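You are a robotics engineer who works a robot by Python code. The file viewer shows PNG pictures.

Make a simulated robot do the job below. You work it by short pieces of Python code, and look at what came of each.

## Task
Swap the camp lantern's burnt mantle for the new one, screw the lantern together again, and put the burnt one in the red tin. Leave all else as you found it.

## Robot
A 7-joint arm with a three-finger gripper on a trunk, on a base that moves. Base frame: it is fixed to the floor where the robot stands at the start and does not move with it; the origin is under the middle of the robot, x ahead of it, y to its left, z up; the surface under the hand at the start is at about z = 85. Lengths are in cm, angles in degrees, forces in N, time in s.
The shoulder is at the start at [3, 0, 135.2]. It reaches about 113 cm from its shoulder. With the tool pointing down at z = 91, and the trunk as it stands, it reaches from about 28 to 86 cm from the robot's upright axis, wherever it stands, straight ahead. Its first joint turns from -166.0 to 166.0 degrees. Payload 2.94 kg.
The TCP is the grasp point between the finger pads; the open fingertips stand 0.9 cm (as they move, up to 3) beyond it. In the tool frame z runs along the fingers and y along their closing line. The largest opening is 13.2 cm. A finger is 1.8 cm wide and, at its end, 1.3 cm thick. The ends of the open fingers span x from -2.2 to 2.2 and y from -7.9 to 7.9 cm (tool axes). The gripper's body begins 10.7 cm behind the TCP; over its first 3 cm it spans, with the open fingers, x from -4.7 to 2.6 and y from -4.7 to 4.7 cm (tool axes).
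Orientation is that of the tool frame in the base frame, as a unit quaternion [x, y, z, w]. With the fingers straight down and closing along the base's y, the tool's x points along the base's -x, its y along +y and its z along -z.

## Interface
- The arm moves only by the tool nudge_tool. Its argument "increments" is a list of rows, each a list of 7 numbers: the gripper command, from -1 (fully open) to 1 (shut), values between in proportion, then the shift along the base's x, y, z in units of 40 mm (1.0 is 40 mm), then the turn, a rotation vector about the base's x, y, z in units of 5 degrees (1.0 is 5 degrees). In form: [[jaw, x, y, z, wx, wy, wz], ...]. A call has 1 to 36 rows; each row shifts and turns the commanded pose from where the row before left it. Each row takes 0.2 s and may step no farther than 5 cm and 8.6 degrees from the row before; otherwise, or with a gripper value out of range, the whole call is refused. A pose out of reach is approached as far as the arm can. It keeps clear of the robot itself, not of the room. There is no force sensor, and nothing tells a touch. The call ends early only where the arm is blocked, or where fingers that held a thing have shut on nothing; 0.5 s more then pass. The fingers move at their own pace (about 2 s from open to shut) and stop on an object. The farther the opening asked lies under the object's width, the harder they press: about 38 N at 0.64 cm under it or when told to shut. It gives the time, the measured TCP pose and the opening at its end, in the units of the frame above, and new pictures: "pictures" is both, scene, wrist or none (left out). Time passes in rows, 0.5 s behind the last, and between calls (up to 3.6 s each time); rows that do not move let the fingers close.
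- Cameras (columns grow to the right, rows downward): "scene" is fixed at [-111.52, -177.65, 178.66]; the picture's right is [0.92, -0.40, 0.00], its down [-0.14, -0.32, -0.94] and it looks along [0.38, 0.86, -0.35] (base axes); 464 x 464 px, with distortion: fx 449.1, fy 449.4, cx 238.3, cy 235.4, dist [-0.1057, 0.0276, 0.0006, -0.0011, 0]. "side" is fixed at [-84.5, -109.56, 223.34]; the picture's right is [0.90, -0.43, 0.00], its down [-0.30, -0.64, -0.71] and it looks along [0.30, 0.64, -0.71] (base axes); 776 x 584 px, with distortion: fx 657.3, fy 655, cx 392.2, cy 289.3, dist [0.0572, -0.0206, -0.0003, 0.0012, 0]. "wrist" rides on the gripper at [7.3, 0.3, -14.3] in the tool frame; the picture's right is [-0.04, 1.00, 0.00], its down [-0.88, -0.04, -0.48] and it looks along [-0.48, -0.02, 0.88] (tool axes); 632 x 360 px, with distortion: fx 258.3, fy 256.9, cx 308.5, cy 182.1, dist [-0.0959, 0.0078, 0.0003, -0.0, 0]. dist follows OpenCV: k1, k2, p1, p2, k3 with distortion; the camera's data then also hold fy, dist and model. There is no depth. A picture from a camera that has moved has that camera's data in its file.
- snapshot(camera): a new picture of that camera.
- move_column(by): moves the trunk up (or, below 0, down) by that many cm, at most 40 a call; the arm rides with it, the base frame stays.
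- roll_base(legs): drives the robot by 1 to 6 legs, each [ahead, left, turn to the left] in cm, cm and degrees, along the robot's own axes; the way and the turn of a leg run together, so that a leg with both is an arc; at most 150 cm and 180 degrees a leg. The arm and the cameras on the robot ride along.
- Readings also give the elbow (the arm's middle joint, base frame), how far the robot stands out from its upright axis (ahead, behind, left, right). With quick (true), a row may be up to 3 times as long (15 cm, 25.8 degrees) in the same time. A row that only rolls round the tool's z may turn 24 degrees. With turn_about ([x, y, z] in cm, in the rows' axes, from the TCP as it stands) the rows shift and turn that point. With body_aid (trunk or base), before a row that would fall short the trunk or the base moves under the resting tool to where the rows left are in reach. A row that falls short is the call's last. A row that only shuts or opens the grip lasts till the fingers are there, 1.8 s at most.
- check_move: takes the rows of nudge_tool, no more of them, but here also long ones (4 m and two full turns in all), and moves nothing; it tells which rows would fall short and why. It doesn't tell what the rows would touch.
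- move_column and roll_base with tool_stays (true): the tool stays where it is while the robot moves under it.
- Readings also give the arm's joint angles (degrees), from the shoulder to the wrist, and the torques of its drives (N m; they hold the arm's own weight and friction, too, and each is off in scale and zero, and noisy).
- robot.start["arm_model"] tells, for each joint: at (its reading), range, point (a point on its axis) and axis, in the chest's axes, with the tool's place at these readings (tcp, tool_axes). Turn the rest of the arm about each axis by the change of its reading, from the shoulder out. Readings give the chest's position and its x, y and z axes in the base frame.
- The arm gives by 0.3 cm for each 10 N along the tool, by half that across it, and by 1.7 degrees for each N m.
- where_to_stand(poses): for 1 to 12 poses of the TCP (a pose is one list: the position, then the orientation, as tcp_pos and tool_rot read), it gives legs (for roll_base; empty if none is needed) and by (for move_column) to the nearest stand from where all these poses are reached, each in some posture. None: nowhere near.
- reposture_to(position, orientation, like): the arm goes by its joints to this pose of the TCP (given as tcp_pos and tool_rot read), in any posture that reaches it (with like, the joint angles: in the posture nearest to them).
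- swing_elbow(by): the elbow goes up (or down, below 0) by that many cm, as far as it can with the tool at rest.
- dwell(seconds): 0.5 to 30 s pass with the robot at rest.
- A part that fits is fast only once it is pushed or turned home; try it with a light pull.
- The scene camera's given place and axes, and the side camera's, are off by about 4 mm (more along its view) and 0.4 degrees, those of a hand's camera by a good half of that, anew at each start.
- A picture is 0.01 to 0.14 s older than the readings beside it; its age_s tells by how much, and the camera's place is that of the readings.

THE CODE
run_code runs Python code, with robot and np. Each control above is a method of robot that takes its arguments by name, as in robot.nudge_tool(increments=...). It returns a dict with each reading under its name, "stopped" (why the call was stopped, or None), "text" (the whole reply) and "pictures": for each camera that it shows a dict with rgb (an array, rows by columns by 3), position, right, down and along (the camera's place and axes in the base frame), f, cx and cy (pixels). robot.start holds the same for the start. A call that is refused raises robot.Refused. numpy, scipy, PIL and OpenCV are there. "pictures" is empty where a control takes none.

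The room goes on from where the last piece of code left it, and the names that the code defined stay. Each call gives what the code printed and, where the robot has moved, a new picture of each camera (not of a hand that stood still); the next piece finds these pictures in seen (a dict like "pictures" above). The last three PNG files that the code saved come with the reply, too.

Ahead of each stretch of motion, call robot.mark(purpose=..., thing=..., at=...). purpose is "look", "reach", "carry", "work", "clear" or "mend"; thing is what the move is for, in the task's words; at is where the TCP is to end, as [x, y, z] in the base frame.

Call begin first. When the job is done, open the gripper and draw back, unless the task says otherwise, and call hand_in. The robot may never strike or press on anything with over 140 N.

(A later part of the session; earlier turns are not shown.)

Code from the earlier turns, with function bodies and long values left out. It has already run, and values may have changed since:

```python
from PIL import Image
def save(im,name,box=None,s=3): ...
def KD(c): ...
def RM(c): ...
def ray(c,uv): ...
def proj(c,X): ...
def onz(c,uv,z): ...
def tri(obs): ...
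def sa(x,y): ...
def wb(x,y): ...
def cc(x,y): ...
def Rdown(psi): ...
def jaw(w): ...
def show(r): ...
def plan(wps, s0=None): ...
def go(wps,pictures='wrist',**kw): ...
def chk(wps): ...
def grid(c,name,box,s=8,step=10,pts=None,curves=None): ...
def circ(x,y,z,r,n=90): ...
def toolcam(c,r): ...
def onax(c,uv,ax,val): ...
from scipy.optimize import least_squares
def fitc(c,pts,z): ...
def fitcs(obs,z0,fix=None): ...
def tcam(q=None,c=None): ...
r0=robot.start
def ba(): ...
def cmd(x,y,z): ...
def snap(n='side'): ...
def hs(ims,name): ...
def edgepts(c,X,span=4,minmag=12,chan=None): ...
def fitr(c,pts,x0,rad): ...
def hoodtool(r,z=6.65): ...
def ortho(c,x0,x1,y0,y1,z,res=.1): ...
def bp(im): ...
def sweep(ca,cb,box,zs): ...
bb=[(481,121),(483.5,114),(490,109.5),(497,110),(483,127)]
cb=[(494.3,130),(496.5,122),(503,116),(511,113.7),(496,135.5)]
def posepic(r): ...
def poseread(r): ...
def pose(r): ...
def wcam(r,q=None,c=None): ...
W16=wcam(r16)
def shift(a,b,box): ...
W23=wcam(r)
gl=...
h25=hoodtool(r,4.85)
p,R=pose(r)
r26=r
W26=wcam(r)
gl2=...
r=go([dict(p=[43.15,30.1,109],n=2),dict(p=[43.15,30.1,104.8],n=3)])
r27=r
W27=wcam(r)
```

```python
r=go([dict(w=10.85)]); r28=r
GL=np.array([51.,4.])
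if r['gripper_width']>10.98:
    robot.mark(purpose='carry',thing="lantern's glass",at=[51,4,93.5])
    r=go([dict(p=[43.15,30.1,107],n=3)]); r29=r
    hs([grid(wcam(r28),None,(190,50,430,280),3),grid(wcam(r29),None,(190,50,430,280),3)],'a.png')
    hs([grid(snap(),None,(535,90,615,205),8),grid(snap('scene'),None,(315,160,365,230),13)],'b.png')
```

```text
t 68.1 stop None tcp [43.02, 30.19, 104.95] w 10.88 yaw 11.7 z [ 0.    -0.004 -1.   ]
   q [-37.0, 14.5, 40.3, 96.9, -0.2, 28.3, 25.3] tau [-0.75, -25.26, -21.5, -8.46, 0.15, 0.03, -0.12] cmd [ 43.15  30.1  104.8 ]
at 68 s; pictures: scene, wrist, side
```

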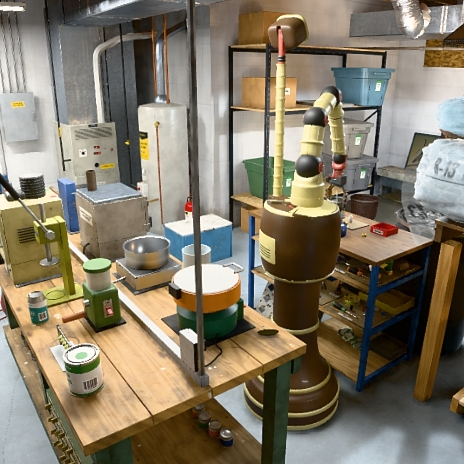

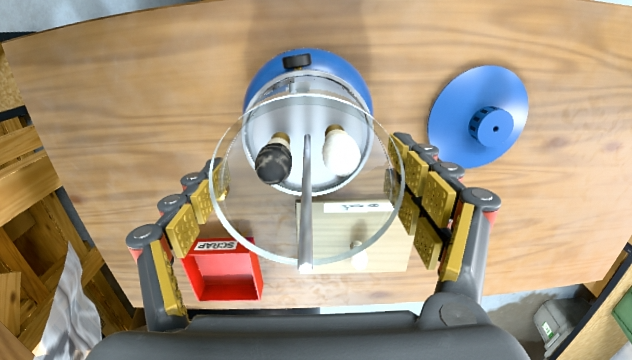

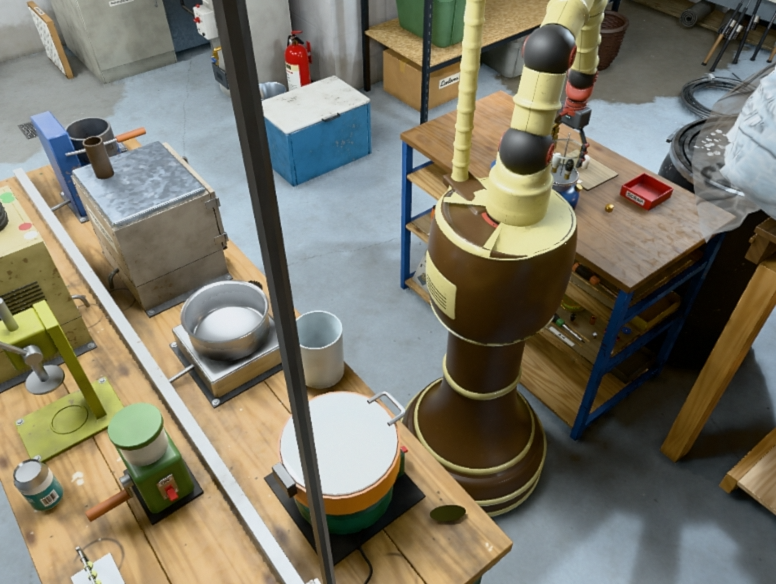

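```python
r=go([dict(w=10.52)]); r28=r
if r['gripper_width']>10.65:
    robot.mark(purpose='carry',thing="lantern's glass",at=[51,4,93.5])
    r=go([dict(p=[43.15,30.1,108],n=4)]); r29=r
    hs([grid(wcam(r28),None,(190,50,430,280),3),grid(wcam(r29),None,(190,50,430,280),3)],'a.png')
    hs([grid(snap(),None,(535,90,615,205),8),grid(snap('scene'),None,(315,160,365,230),13)],'b.png')
```

```text
t 69.2 stop None tcp [43.05, 30.18, 104.87] w 10.83 yaw 11.9 z [-0.002 -0.002 -1.   ]
   q [-36.9, 14.5, 40.3, 96.9, 0.2, 28.2, 24.8] tau [-0.59, -24.46, -19.22, -7.36, 0.4, -0.2, -0.3] cmd [ 43.15  30.1  104.8 ]
t 70.4 stop None tcp [42.88, 30.0, 108.1] w 10.83 yaw 11.9 z [-0.002 -0.002 -1.   ]
   q [-36.9, 11.4, 38.8, 98.3, 0.1, 31.3, 24.8] tau [0.37, -24.48, -21.15, -9.43, 0.18, -0.13, -0.19] cmd [ 43.15  30.1  108.  ]
at 70 s; pictures: scene, wrist, side, a.png, b.png
```

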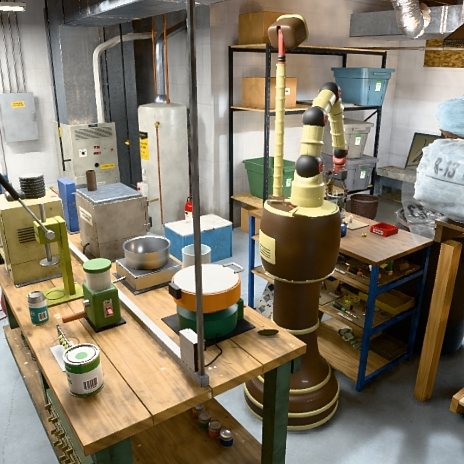

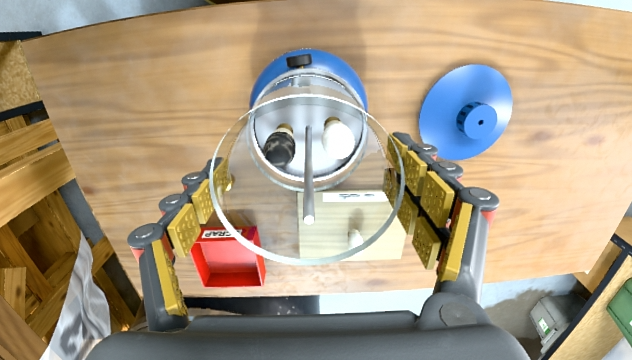

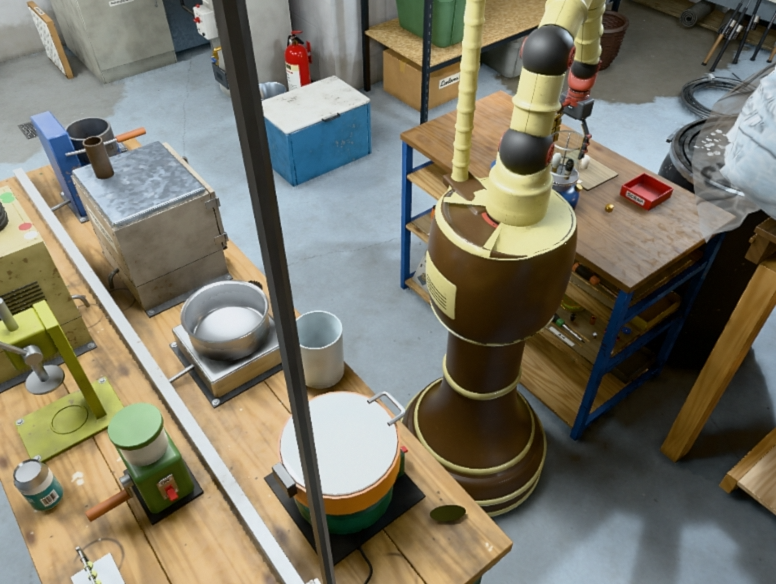

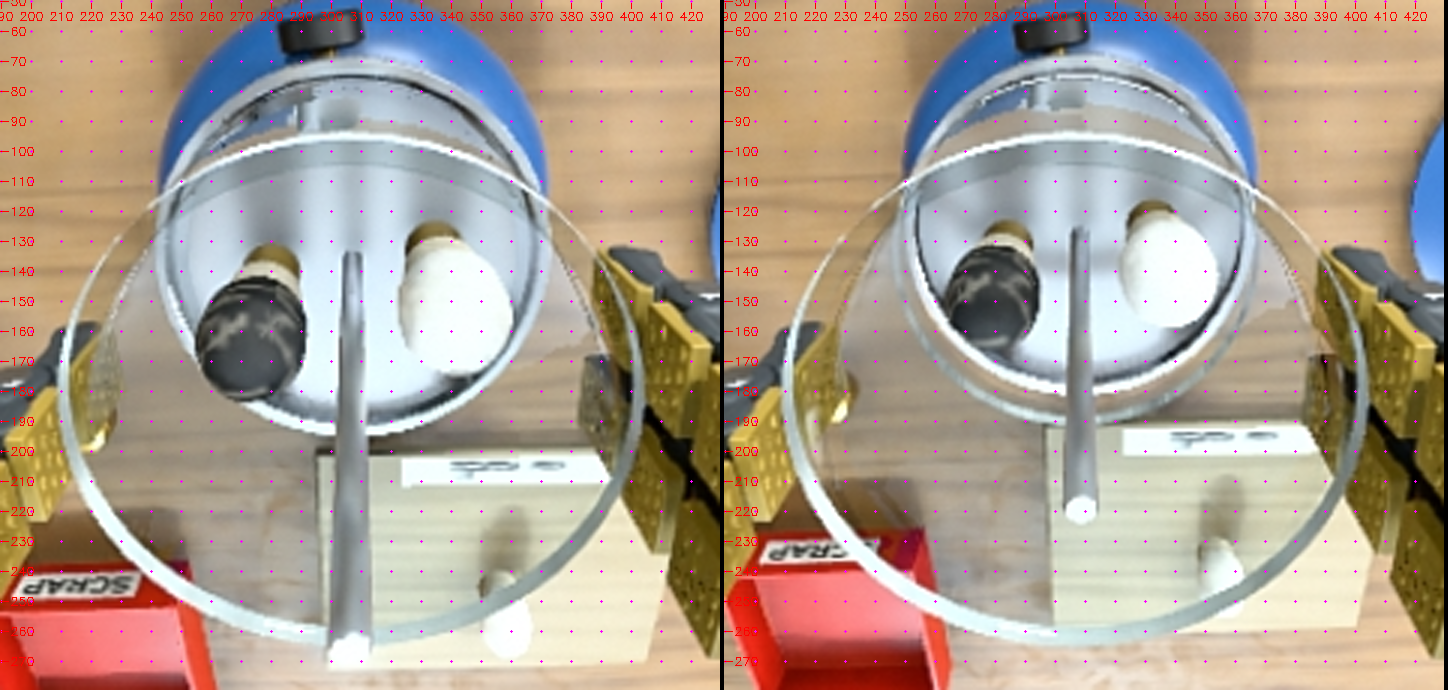

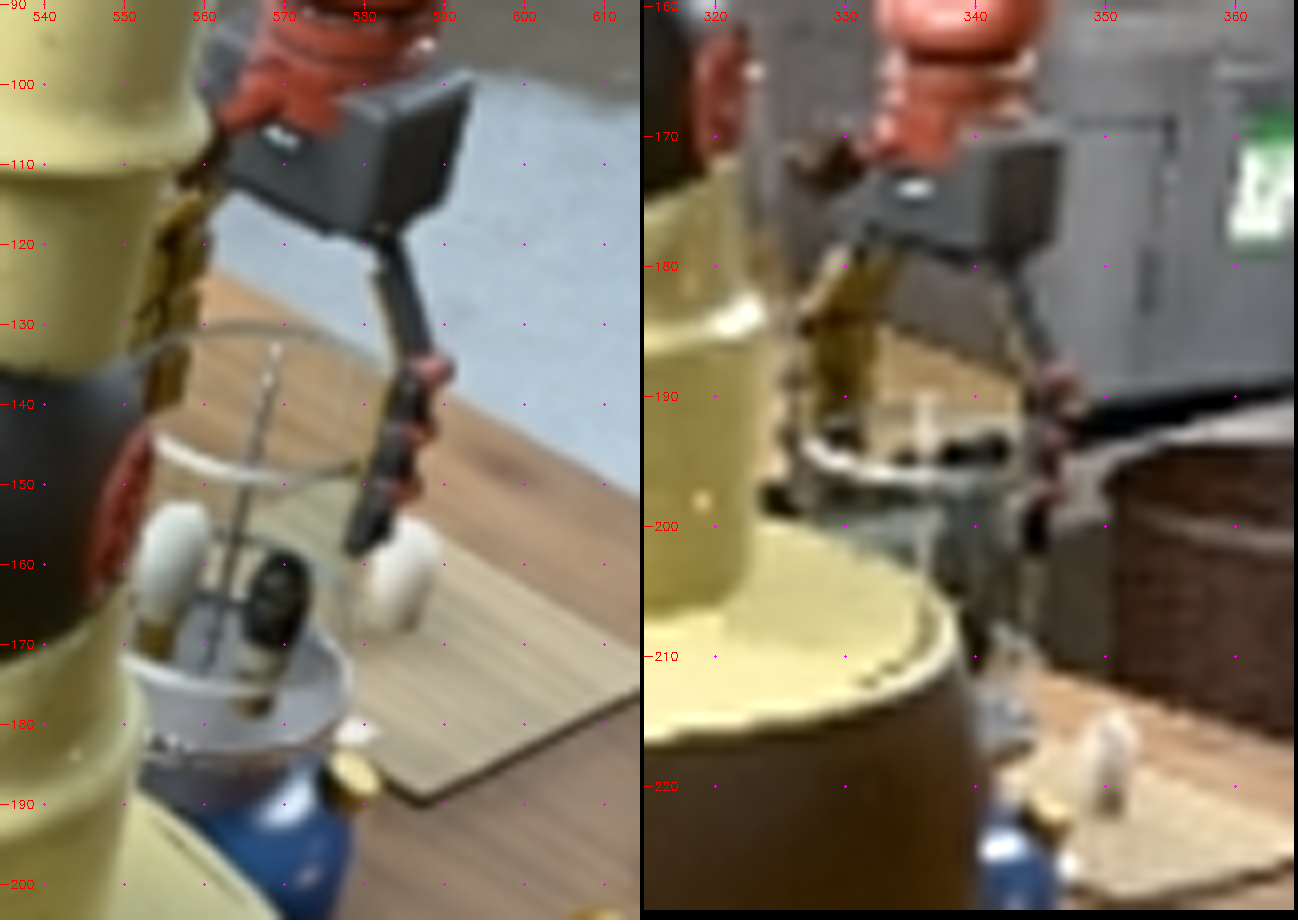

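```python
r=go([dict(p=[43.15,30.1,123],v=3),dict(p=[44,27,124.5]),dict(p=[48.5,12,123]),dict(p=[50.5,5.5,116]),dict(p=[51,4,110]),dict(p=[51,4,96.5])]); r30=r
T30=tcam(c=r['pictures']['wrist'])
e=edgepts(T30,circ(0,0,-2.05,5.47,120),span=2.0); g_top=fitr(T30,e,[0,0,-2],5.47); print(g_top)
grid(T30,'a.png',(190,50,430,280),5,curves=[circ(*g_top[0],5.47),circ(*g_top[0][:2],8.6,5.47)])
hs([grid(snap(),None,(580,160,680,270),7),grid(snap('scene'),None,(345,195,405,265),11)],'b.png')
```

```text
t 75.5 stop None tcp [50.9, 4.04, 96.32] w 10.83 yaw 11.9 z [-0.004 -0.002 -1.   ]
   q [-4.6, 21.0, 45.3, 94.7, 0.1, 18.8, -7.4] tau [-1.53, -26.83, -20.47, -7.35, 0.15, 0.04, -0.28] cmd [51.   4.  96.5]
(array([-0.047,  0.018, -2.001]), np.float64(0.022), 114)
at 76 s; pictures: scene, wrist, side, a.png, b.png
```

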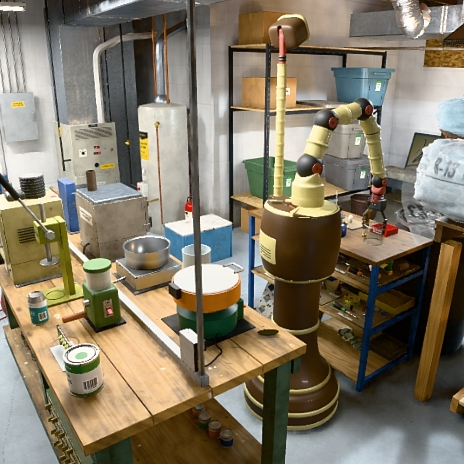

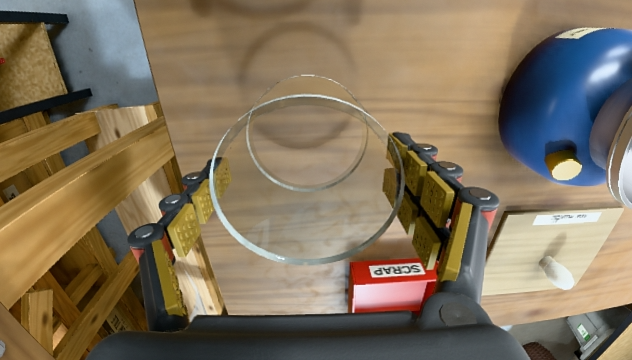

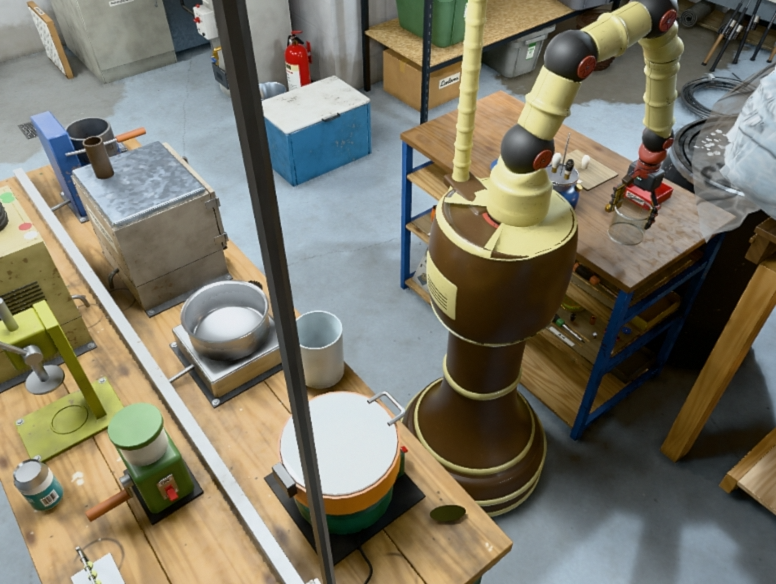

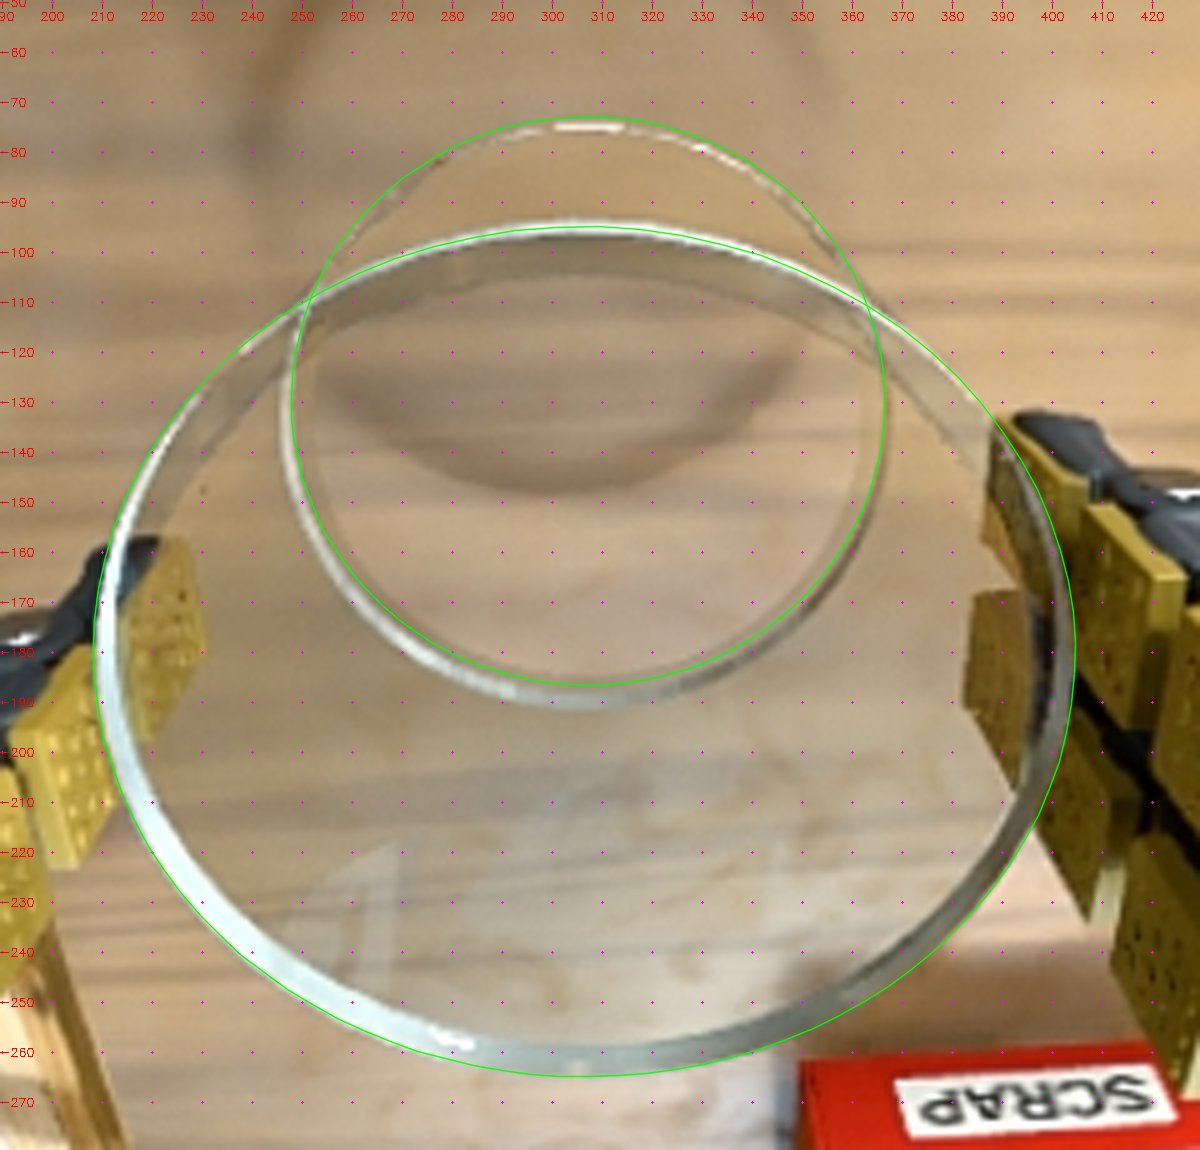

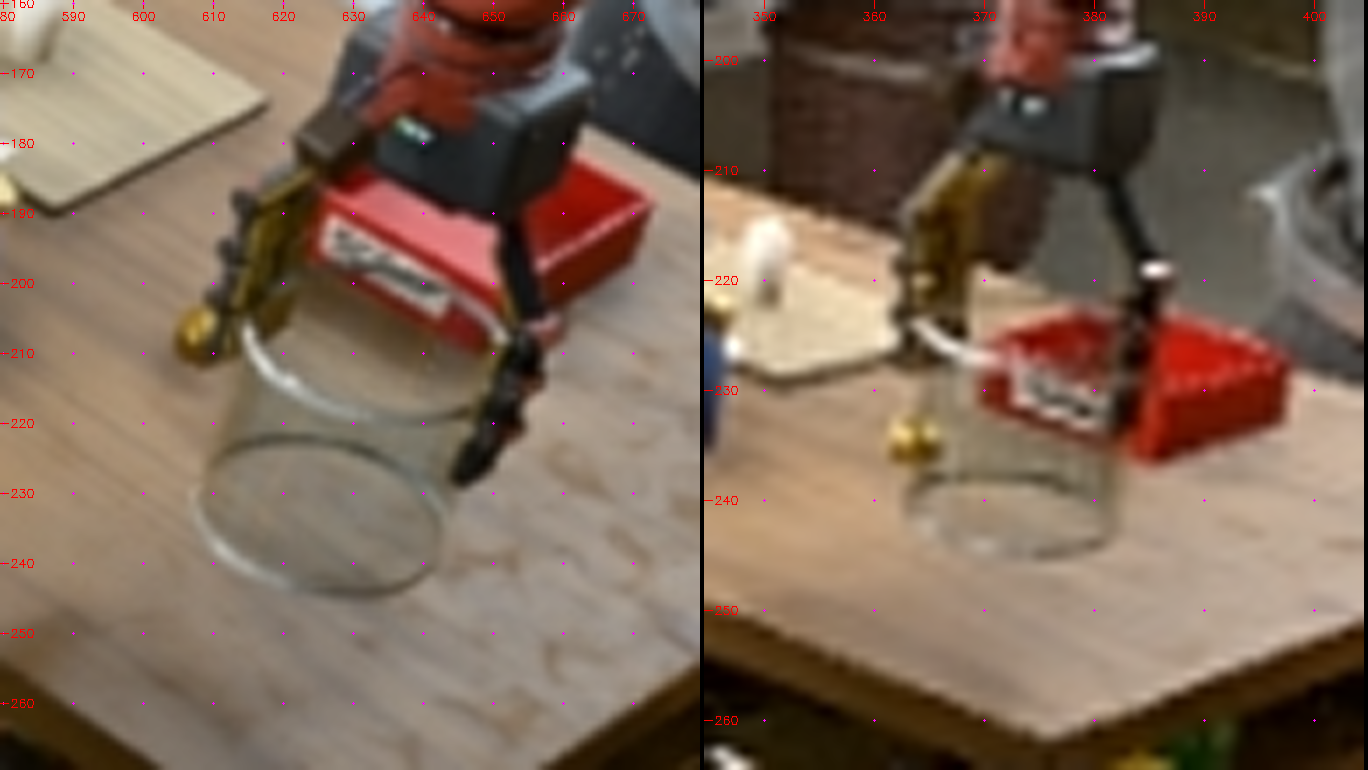

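```python
gb=[(245.7,133),(249,152),(260,170.5),(280,186),(305,191.6),(330,187.5),(350,174),(363,155),(368,133),(306,73.8),(280,80),(335,80)]
g_bot=fitr(T30,gb,[0,0,8],5.47); print(g_bot)
zt=84.75+g_bot[0][2]; print(zt)
r=go([dict(p=[51,4,zt+1.0],n=2),dict(p=[51,4,zt+.05],n=4)]); r31=r
print(pose(r)[0])
T=tcam(c=r['pictures']['wrist']); print(fitr(T,edgepts(T,circ(*g_top[0],5.47,120),span=3.0),[0,0,-2],5.47))
grid(T,'a.png',(190,30,430,280),4)
```

```text
(array([-0.063, -0.014,  7.696]), np.float64(0.031), 12)
92.446
t 77.3 stop None tcp [51.06, 3.94, 92.89] w 10.79 yaw 11.5 z [ 0.002  0.004 -1.   ]
   q [-4.5, 25.4, 46.5, 91.6, 1.0, 16.2, -8.0] tau [0.46, -22.01, -15.92, -5.9, -0.16, -0.5, -0.2] cmd [51.   4.  92.5]
[51.03339696  3.98409103 92.86536263]
(array([-0.144,  0.022, -1.828]), np.float64(0.016), 118)
at 77 s; pictures: scene, wrist, side, a.png
```

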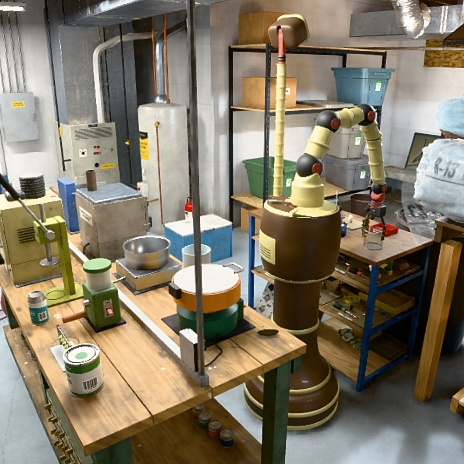

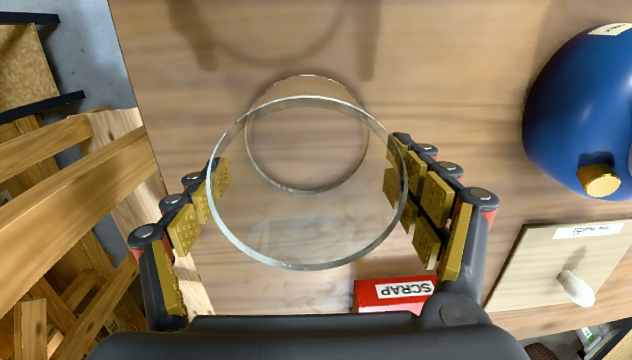

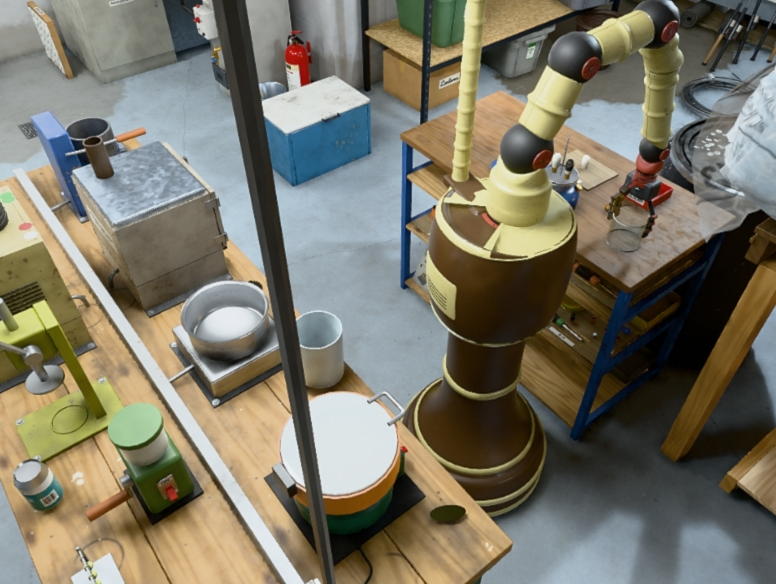

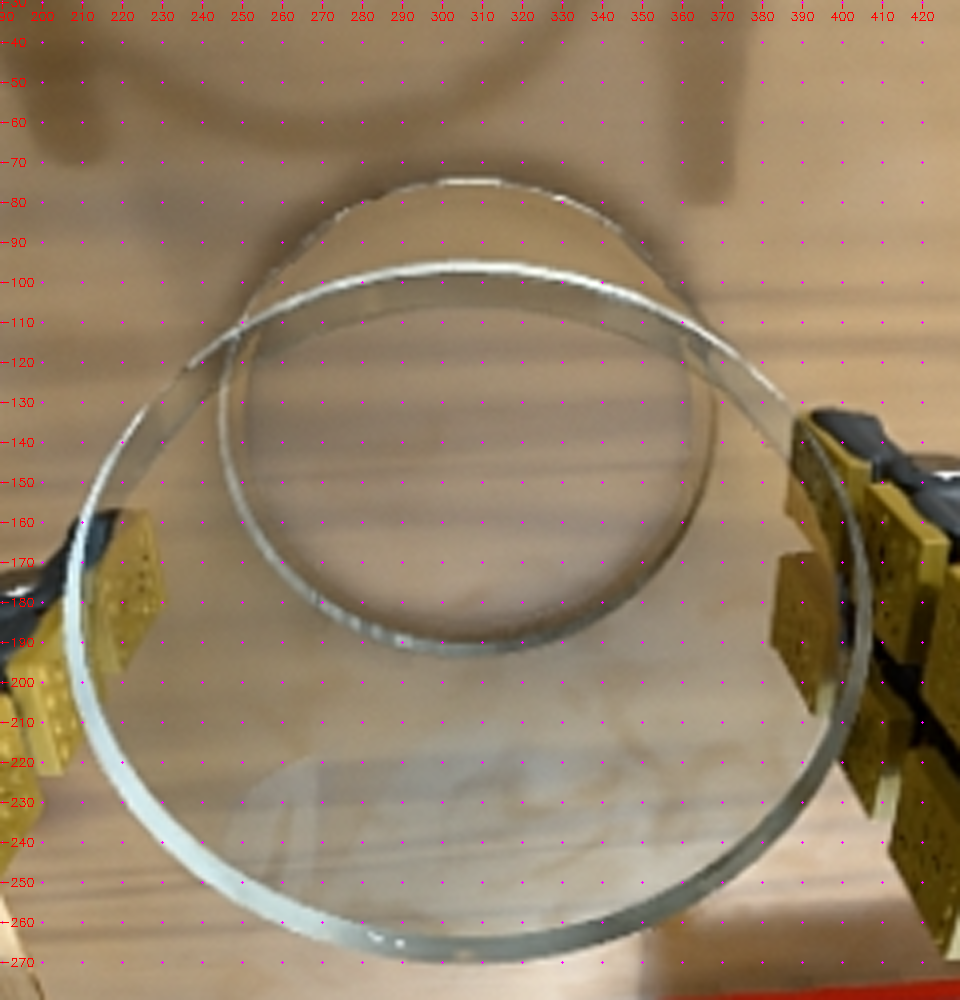

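```python
hs([grid(wcam(r30),None,(525,240,590,300),9),grid(wcam(r31),None,(540,255,605,315),9)],'a.png')
grid(wcam(r28),'b.png',(245,110,370,195),9)
grid(W23,'c.png',(80,90,175,145),12)
```

```text
at 77 s; pictures: a.png, b.png, c.png
```

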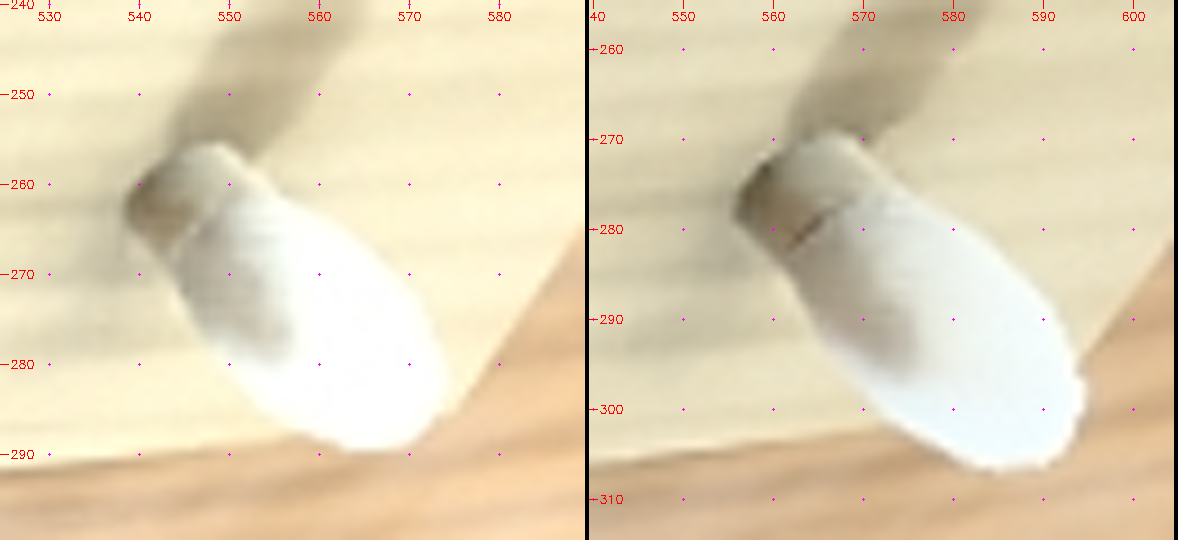

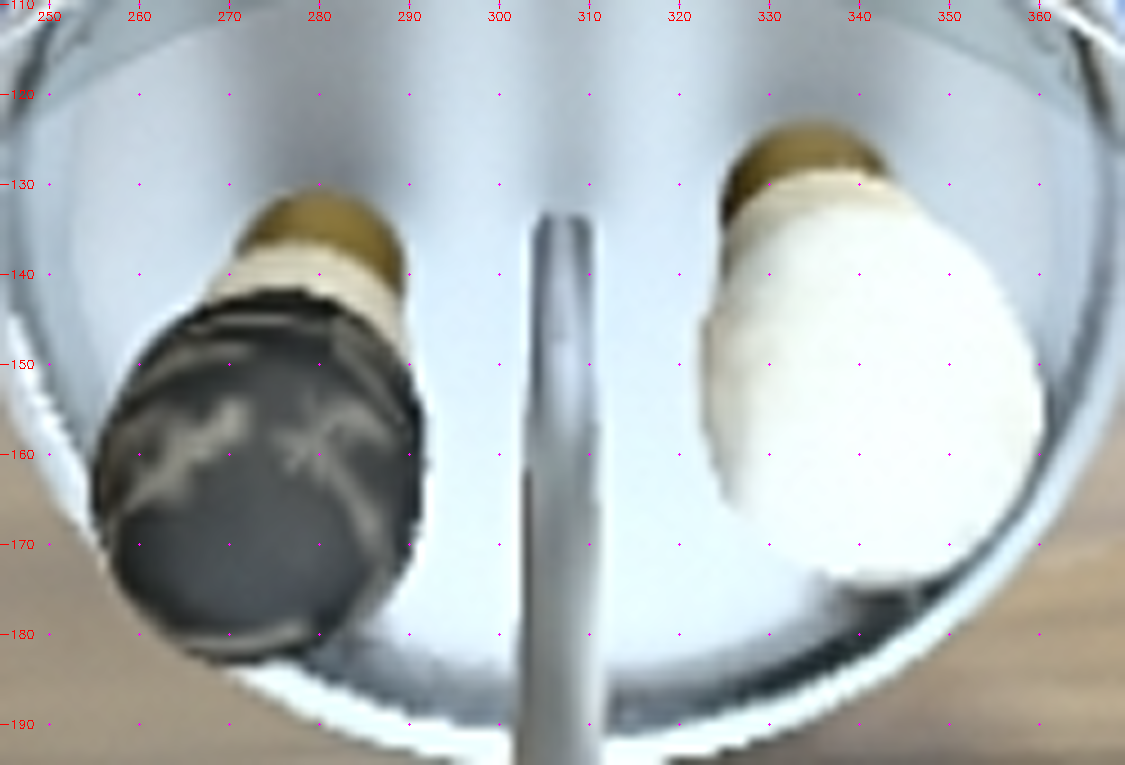

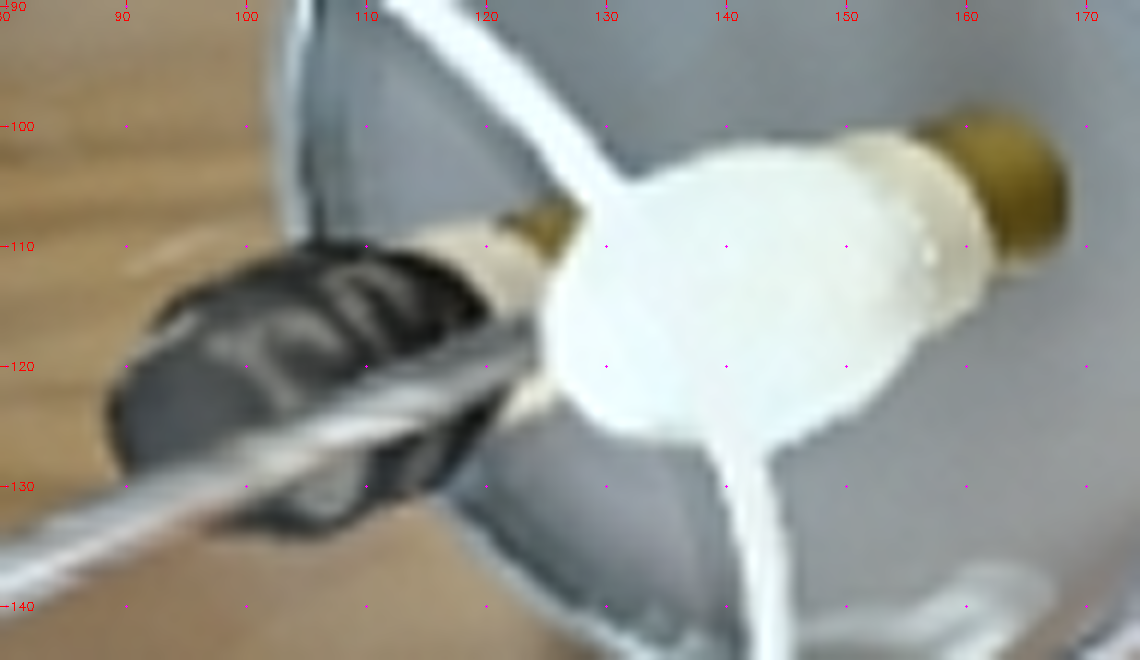

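```python
W28=wcam(r28)
b28=[(270.5,137),(273,133),(280,130.6),(286,132.8),(289.3,138)]
c28=[(268,142),(271,138),(279,136.2),(285,138),(289.5,142.5)]
g28=[(325,132),(327,126.5),(334,123),(340,124.8),(343,129)]
g23=[(156,100),(162,98.3),(166.5,101),(168.5,106),(166.5,110.5)]
gc28=[(325,135),(328,130.7),(336,128),(342,129.3),(346,133)]
gc23=[(152,100.4),(157,102.3),(160.5,106),(162.2,111),(160.5,115.5)]
def fitcr(obs,x0,rad):
    def res(q):
        out=[]
        for c,pts in obs:
            X=np.array([onz(c,p,q[2])[:2] for p in pts]); out+=list(np.hypot(*(X-q[:2]).T)-rad)
        return out
    f=least_squares(res,x0); return f.x.round(2),np.std(f.fun).round(3)
print('burner',fitcs([(W28,b28),(W16,bb)],96.5))
print('collar',fitcs([(W28,c28),(W16,cb)],98))
print('good burner',fitcs([(W28,g28),(W23,g23)],96.5))
print('good collar',fitcs([(W28,gc28),(W23,gc23)],98))
print('top burnt',tri([(W28,(271,170)),(W23,(95,124)),(W26,(279.5,128.5))]))
print('rod',tri([(W28,(305.5,267)),(W23,(48.5,152.7)),(W26,(303.3,161.7)),(wcam(r29),(308.7,219.3))]))
print('new base',tri([(wcam(r30),(545,261)),(wcam(r31),(562.5,275)),(wcam(r0),wb(912,582)),(wcam(r27),(355.5,246))]))
print('new top',tri([(wcam(r30),(570,286)),(wcam(r31),(591,303.5)),(wcam(r0),wb(985,616)),(wcam(r27),(360,264))]))
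```

```text
burner (array([43.71, 27.78, 96.6 ,  0.86]), np.float64(0.034))
collar (array([43.69, 27.86, 98.55,  0.97]), np.float64(0.041))
good burner (array([42.29, 32.6 , 96.55,  0.89]), np.float64(0.031))
good collar (array([42.39, 32.57, 98.59,  1.09]), np.float64(0.022))
top burnt (array([ 43.72,  27.71, 103.09]), [array([-1.6, -0.5]), array([0. , 0.8]), array([ 1.1, -0.6])])
rod (array([ 43.1 ,  30.21, 112.1 ]), [array([-0.6, -1.3]), array([-0.2,  0.1]), array([ 1.3, -0.1]), array([-1.1,  1. ])])
new base (array([64.14, 41.82, 86.1 ]), [array([-0.2,  0.4]), array([0.2, 1.1]), array([0.2, 0.2]), array([ 0. , -1.5])])
new top (array([63.9 , 41.7 , 90.99]), [array([-0.3, -0.4]), array([-0.7, -0.1]), array([ 0.4, -0.5]), array([0. , 0.8])])
at 77 s; pictures: none, as the robot has not moved
```

```python
BUR=np.array([43.75,27.8])
robot.mark(purpose='clear',thing="lantern's glass",at=[51,4,100])
r=go([dict(p=[51,4,92.8]),dict(w=12.9)]); r32=r
robot.mark(purpose='reach',thing="burnt mantle",at=[43.75,27.8,103])
wp=[dict(p=[51,4,99.5],n=3),dict(p=[49,11,114],w=7,R=Rdown(60)),dict(p=[45,23.5,117.5],w=4.8,R=Rdown(98)),dict(p=[43.8,27.8,116.5],R=Rdown(106),n=2),dict(p=[43.8,27.8,108.5],n=4)]
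chk(wp)
r=go(wp); r33=r
W33=wcam(r)
grid(W33,'a.png',(250,90,370,220),8,curves=[circ(*BUR,96.6,.87),circ(*BUR,98.55,1.0),circ(*BUR,101.7,1.45)])
```

```text
t 79.0 stop None tcp [50.86, 3.96, 92.68] w 12.89 yaw 11.9 z [-0.     0.004 -1.   ]
   q [-4.5, 25.3, 46.7, 91.9, 0.8, 15.9, -8.3] tau [-0.59, -27.12, -19.98, -5.3, 0.23, 0.12, -0.16] cmd [51.   4.  92.8]
20 every row is in reach
t 83.6 stop None tcp [43.6, 27.79, 108.68] w 4.8 yaw 105.9 z [ 0.001  0.002 -1.   ]
   q [-34.3, 9.9, 38.9, 99.7, 0.0, 31.2, -71.6] tau [-0.91, -23.13, -20.43, -9.09, 0.02, -0.1, -0.16] cmd [ 43.8  27.8 108.5]
at 84 s; pictures: scene, wrist, side, a.png
```

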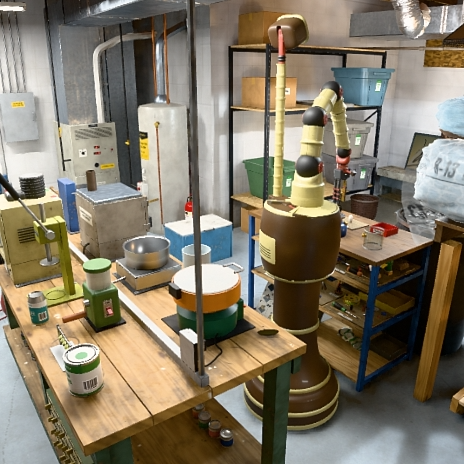

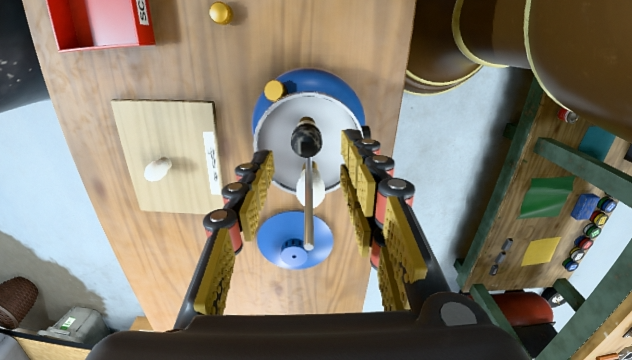

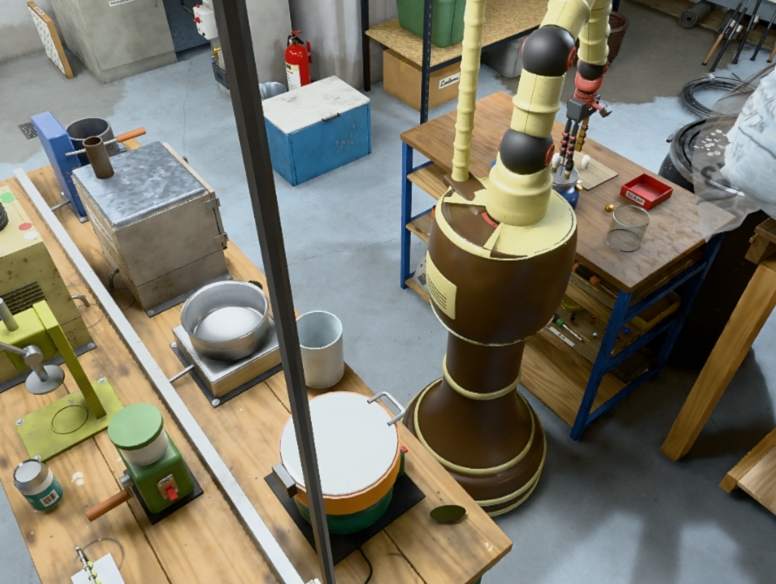

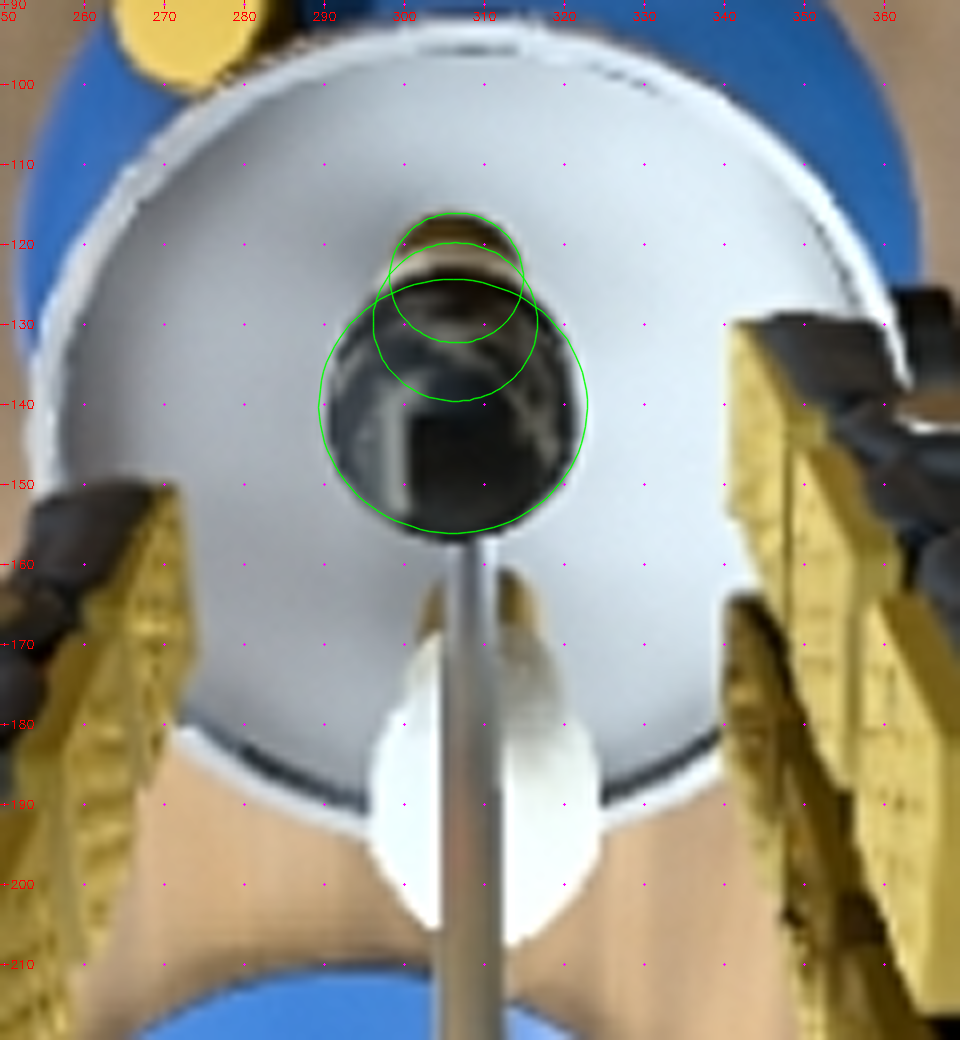

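```python
print(pose(r33)[0])
r=go([dict(p=[43.85,27.8,102.9],w=3.9,n=5)]); r34=r
print(pose(r)[0])
r=go([dict(w=2.45)]); r35=r
cu=[circ(*BUR,96.6,.87),circ(*BUR,98.55,1.0)]
hs([grid(wcam(r34),None,(265,110,350,210),7,curves=cu),grid(wcam(r35),None,(265,110,350,210),7)],'a.png')
hs([grid(snap(),None,(535,100,615,205),8),grid(snap('scene'),None,(315,160,365,230),12)],'b.png')
```

```text
[ 43.68374784  27.78322701 108.66479912]
t 85.0 stop None tcp [43.72, 27.8, 102.88] w 4.05 yaw 105.9 z [-0.004 -0.002 -1.   ]
   q [-34.2, 15.5, 41.6, 97.0, -0.1, 25.9, -71.6] tau [-0.72, -25.64, -20.66, -8.52, 0.01, 0.02, -0.19] cmd [ 43.85  27.8  102.9 ]
[ 43.72203245  27.77229957 102.91341057]
t 86.0 stop None tcp [43.72, 27.78, 102.87] w 2.6 yaw 105.9 z [-0.002  0.001 -1.   ]
   q [-34.1, 15.4, 41.7, 97.0, 0.2, 25.6, -72.0] tau [0.31, -24.27, -20.23, -8.18, 0.17, 0.16, -0.12] cmd [ 43.85  27.8  102.9 ]
at 86 s; pictures: scene, wrist, side, a.png, b.png
```

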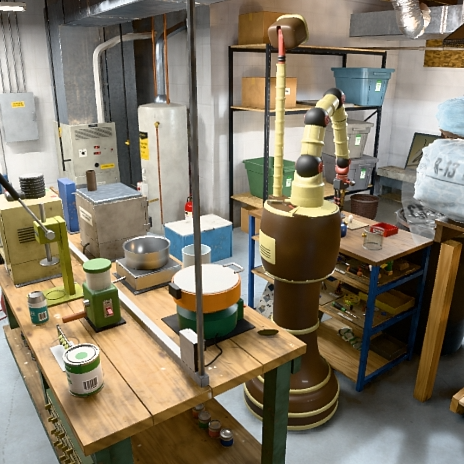

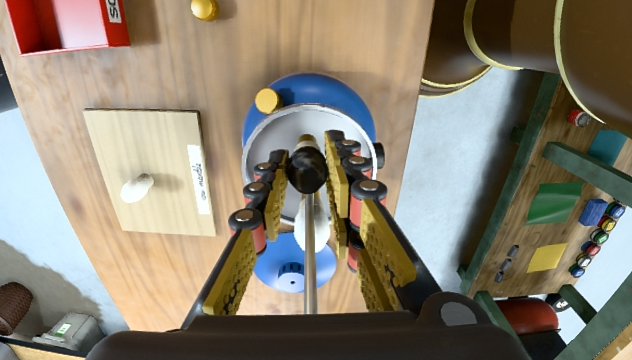

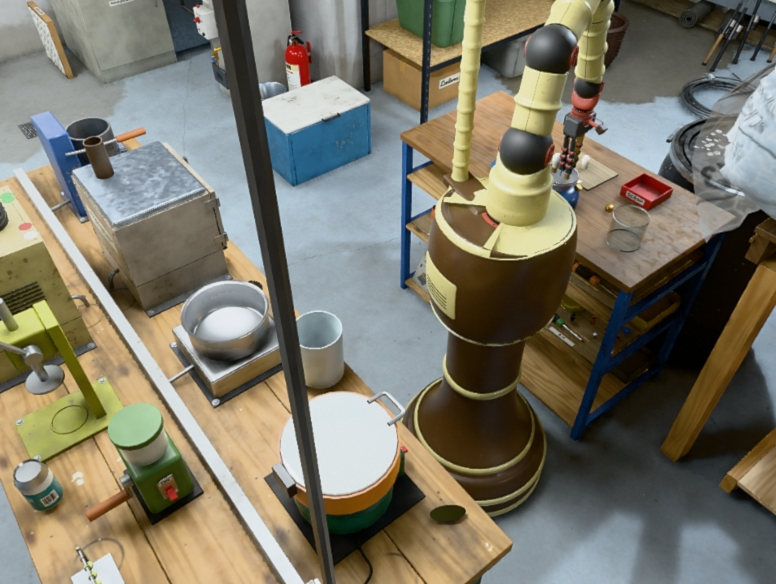

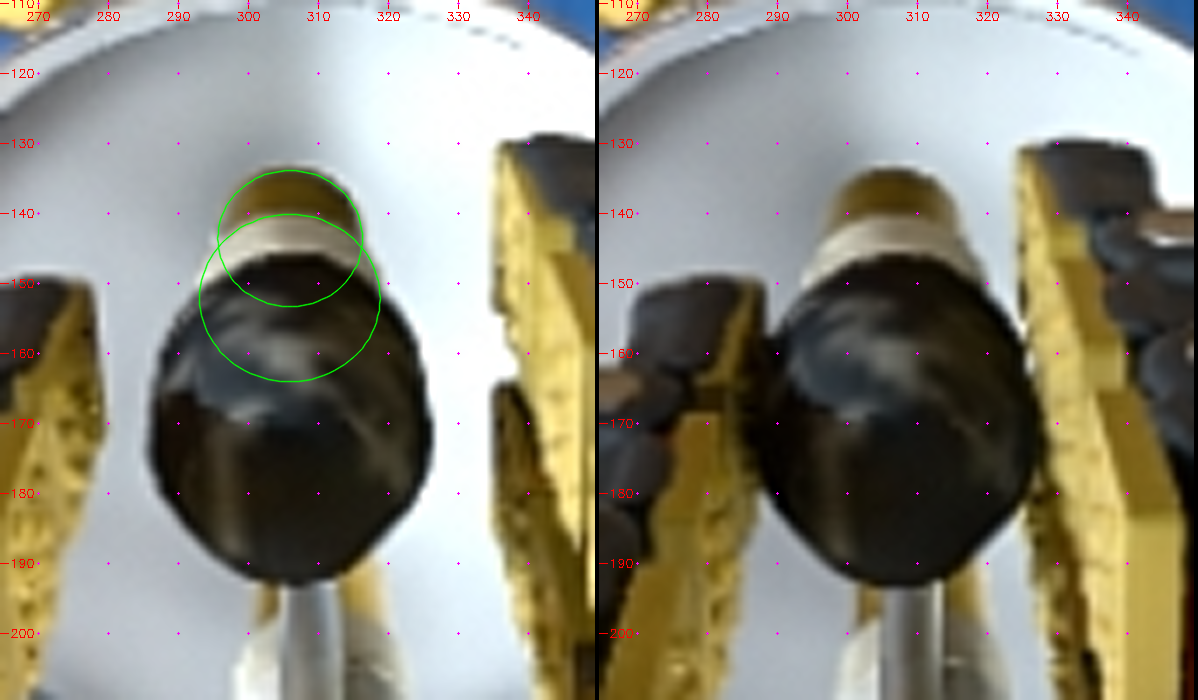

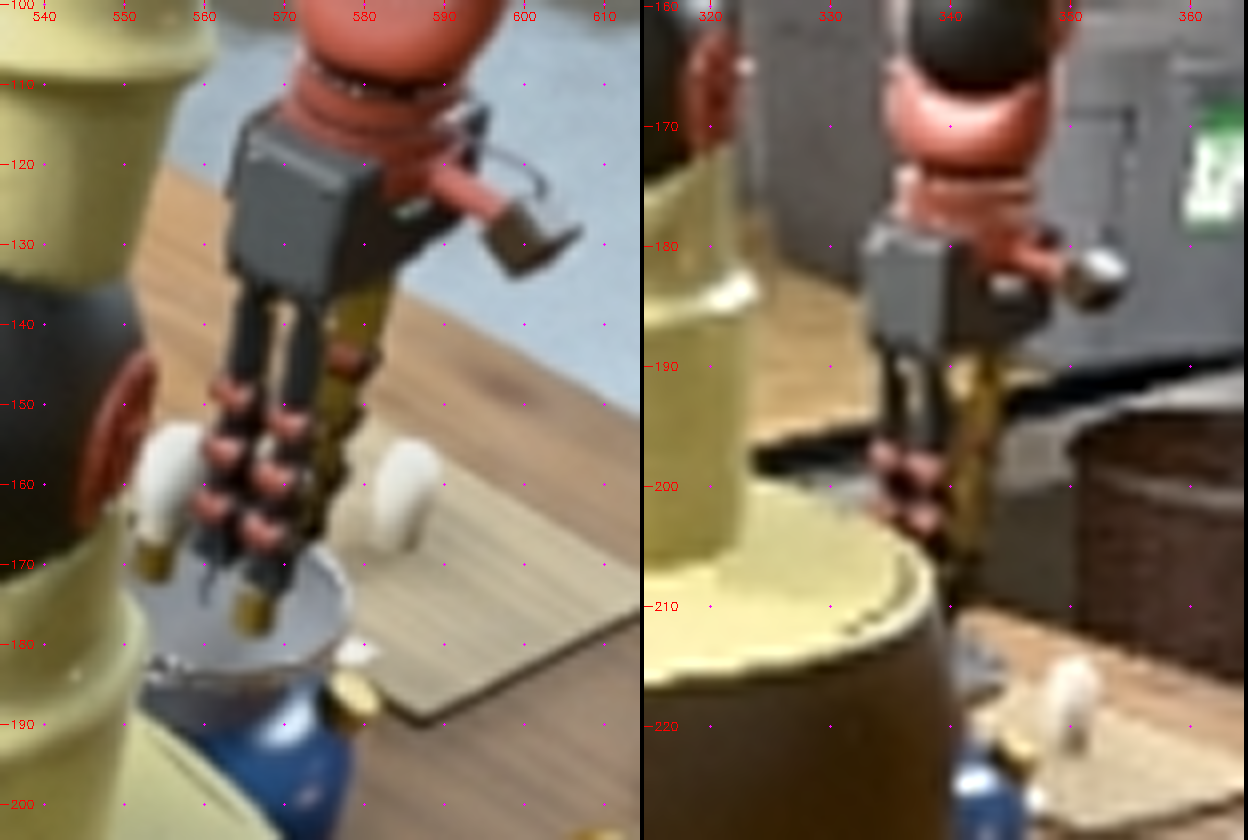

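```python
robot.mark(purpose='work',thing="burnt mantle",at=[43.75,27.8,106])
r=go([dict(p=[43.85,27.8,103.5],n=3)]); r36=r
print(pose(r)[0])
hs([grid(wcam(r35),None,(265,110,350,210),7),grid(wcam(r36),None,(265,110,350,210),7)],'a.png')
print('mantle',shift(wcam(r35),wcam(r36),(292,143,322,192)),'fillcap',shift(wcam(r35),wcam(r36),(250,85,285,116)),'tin',shift(wcam(r35),wcam(r36),(90,10,150,60)))
c=wcam(r35);c2=dict(c); c2['position']=c['position']+[0,0,.6]
for X in ([47.9,25.6,93.2],[66,24.5,87]): print(proj(c2,X)-proj(c,X))
im=ortho(wcam(r35),52,60,33,48,85.7,.02); Image.fromarray(im[::-1,::-1]).save('b.png')
```

```text
t 86.9 stop None tcp [43.82, 27.77, 103.57] w 2.6 yaw 105.9 z [-0.002  0.001 -1.   ]
   q [-34.2, 14.9, 41.3, 97.2, 0.1, 26.3, -71.8] tau [-0.63, -23.68, -20.27, -9.09, 0.19, 0.07, -0.19] cmd [ 43.85  27.8  103.5 ]
[ 43.81627545  27.85317386 103.56938643]
mantle (array([0.13, 0.17], dtype=float32), 0.988) fillcap (array([ 1.07, -2.01], dtype=float32), 0.987) tin (array([ 3.47, -0.63], dtype=float32), 0.989)
[[ 0.89359814 -1.21192434]]
[[ 3.32519344 -0.14511124]]
at 87 s; pictures: scene, wrist, side, a.png, b.png
```

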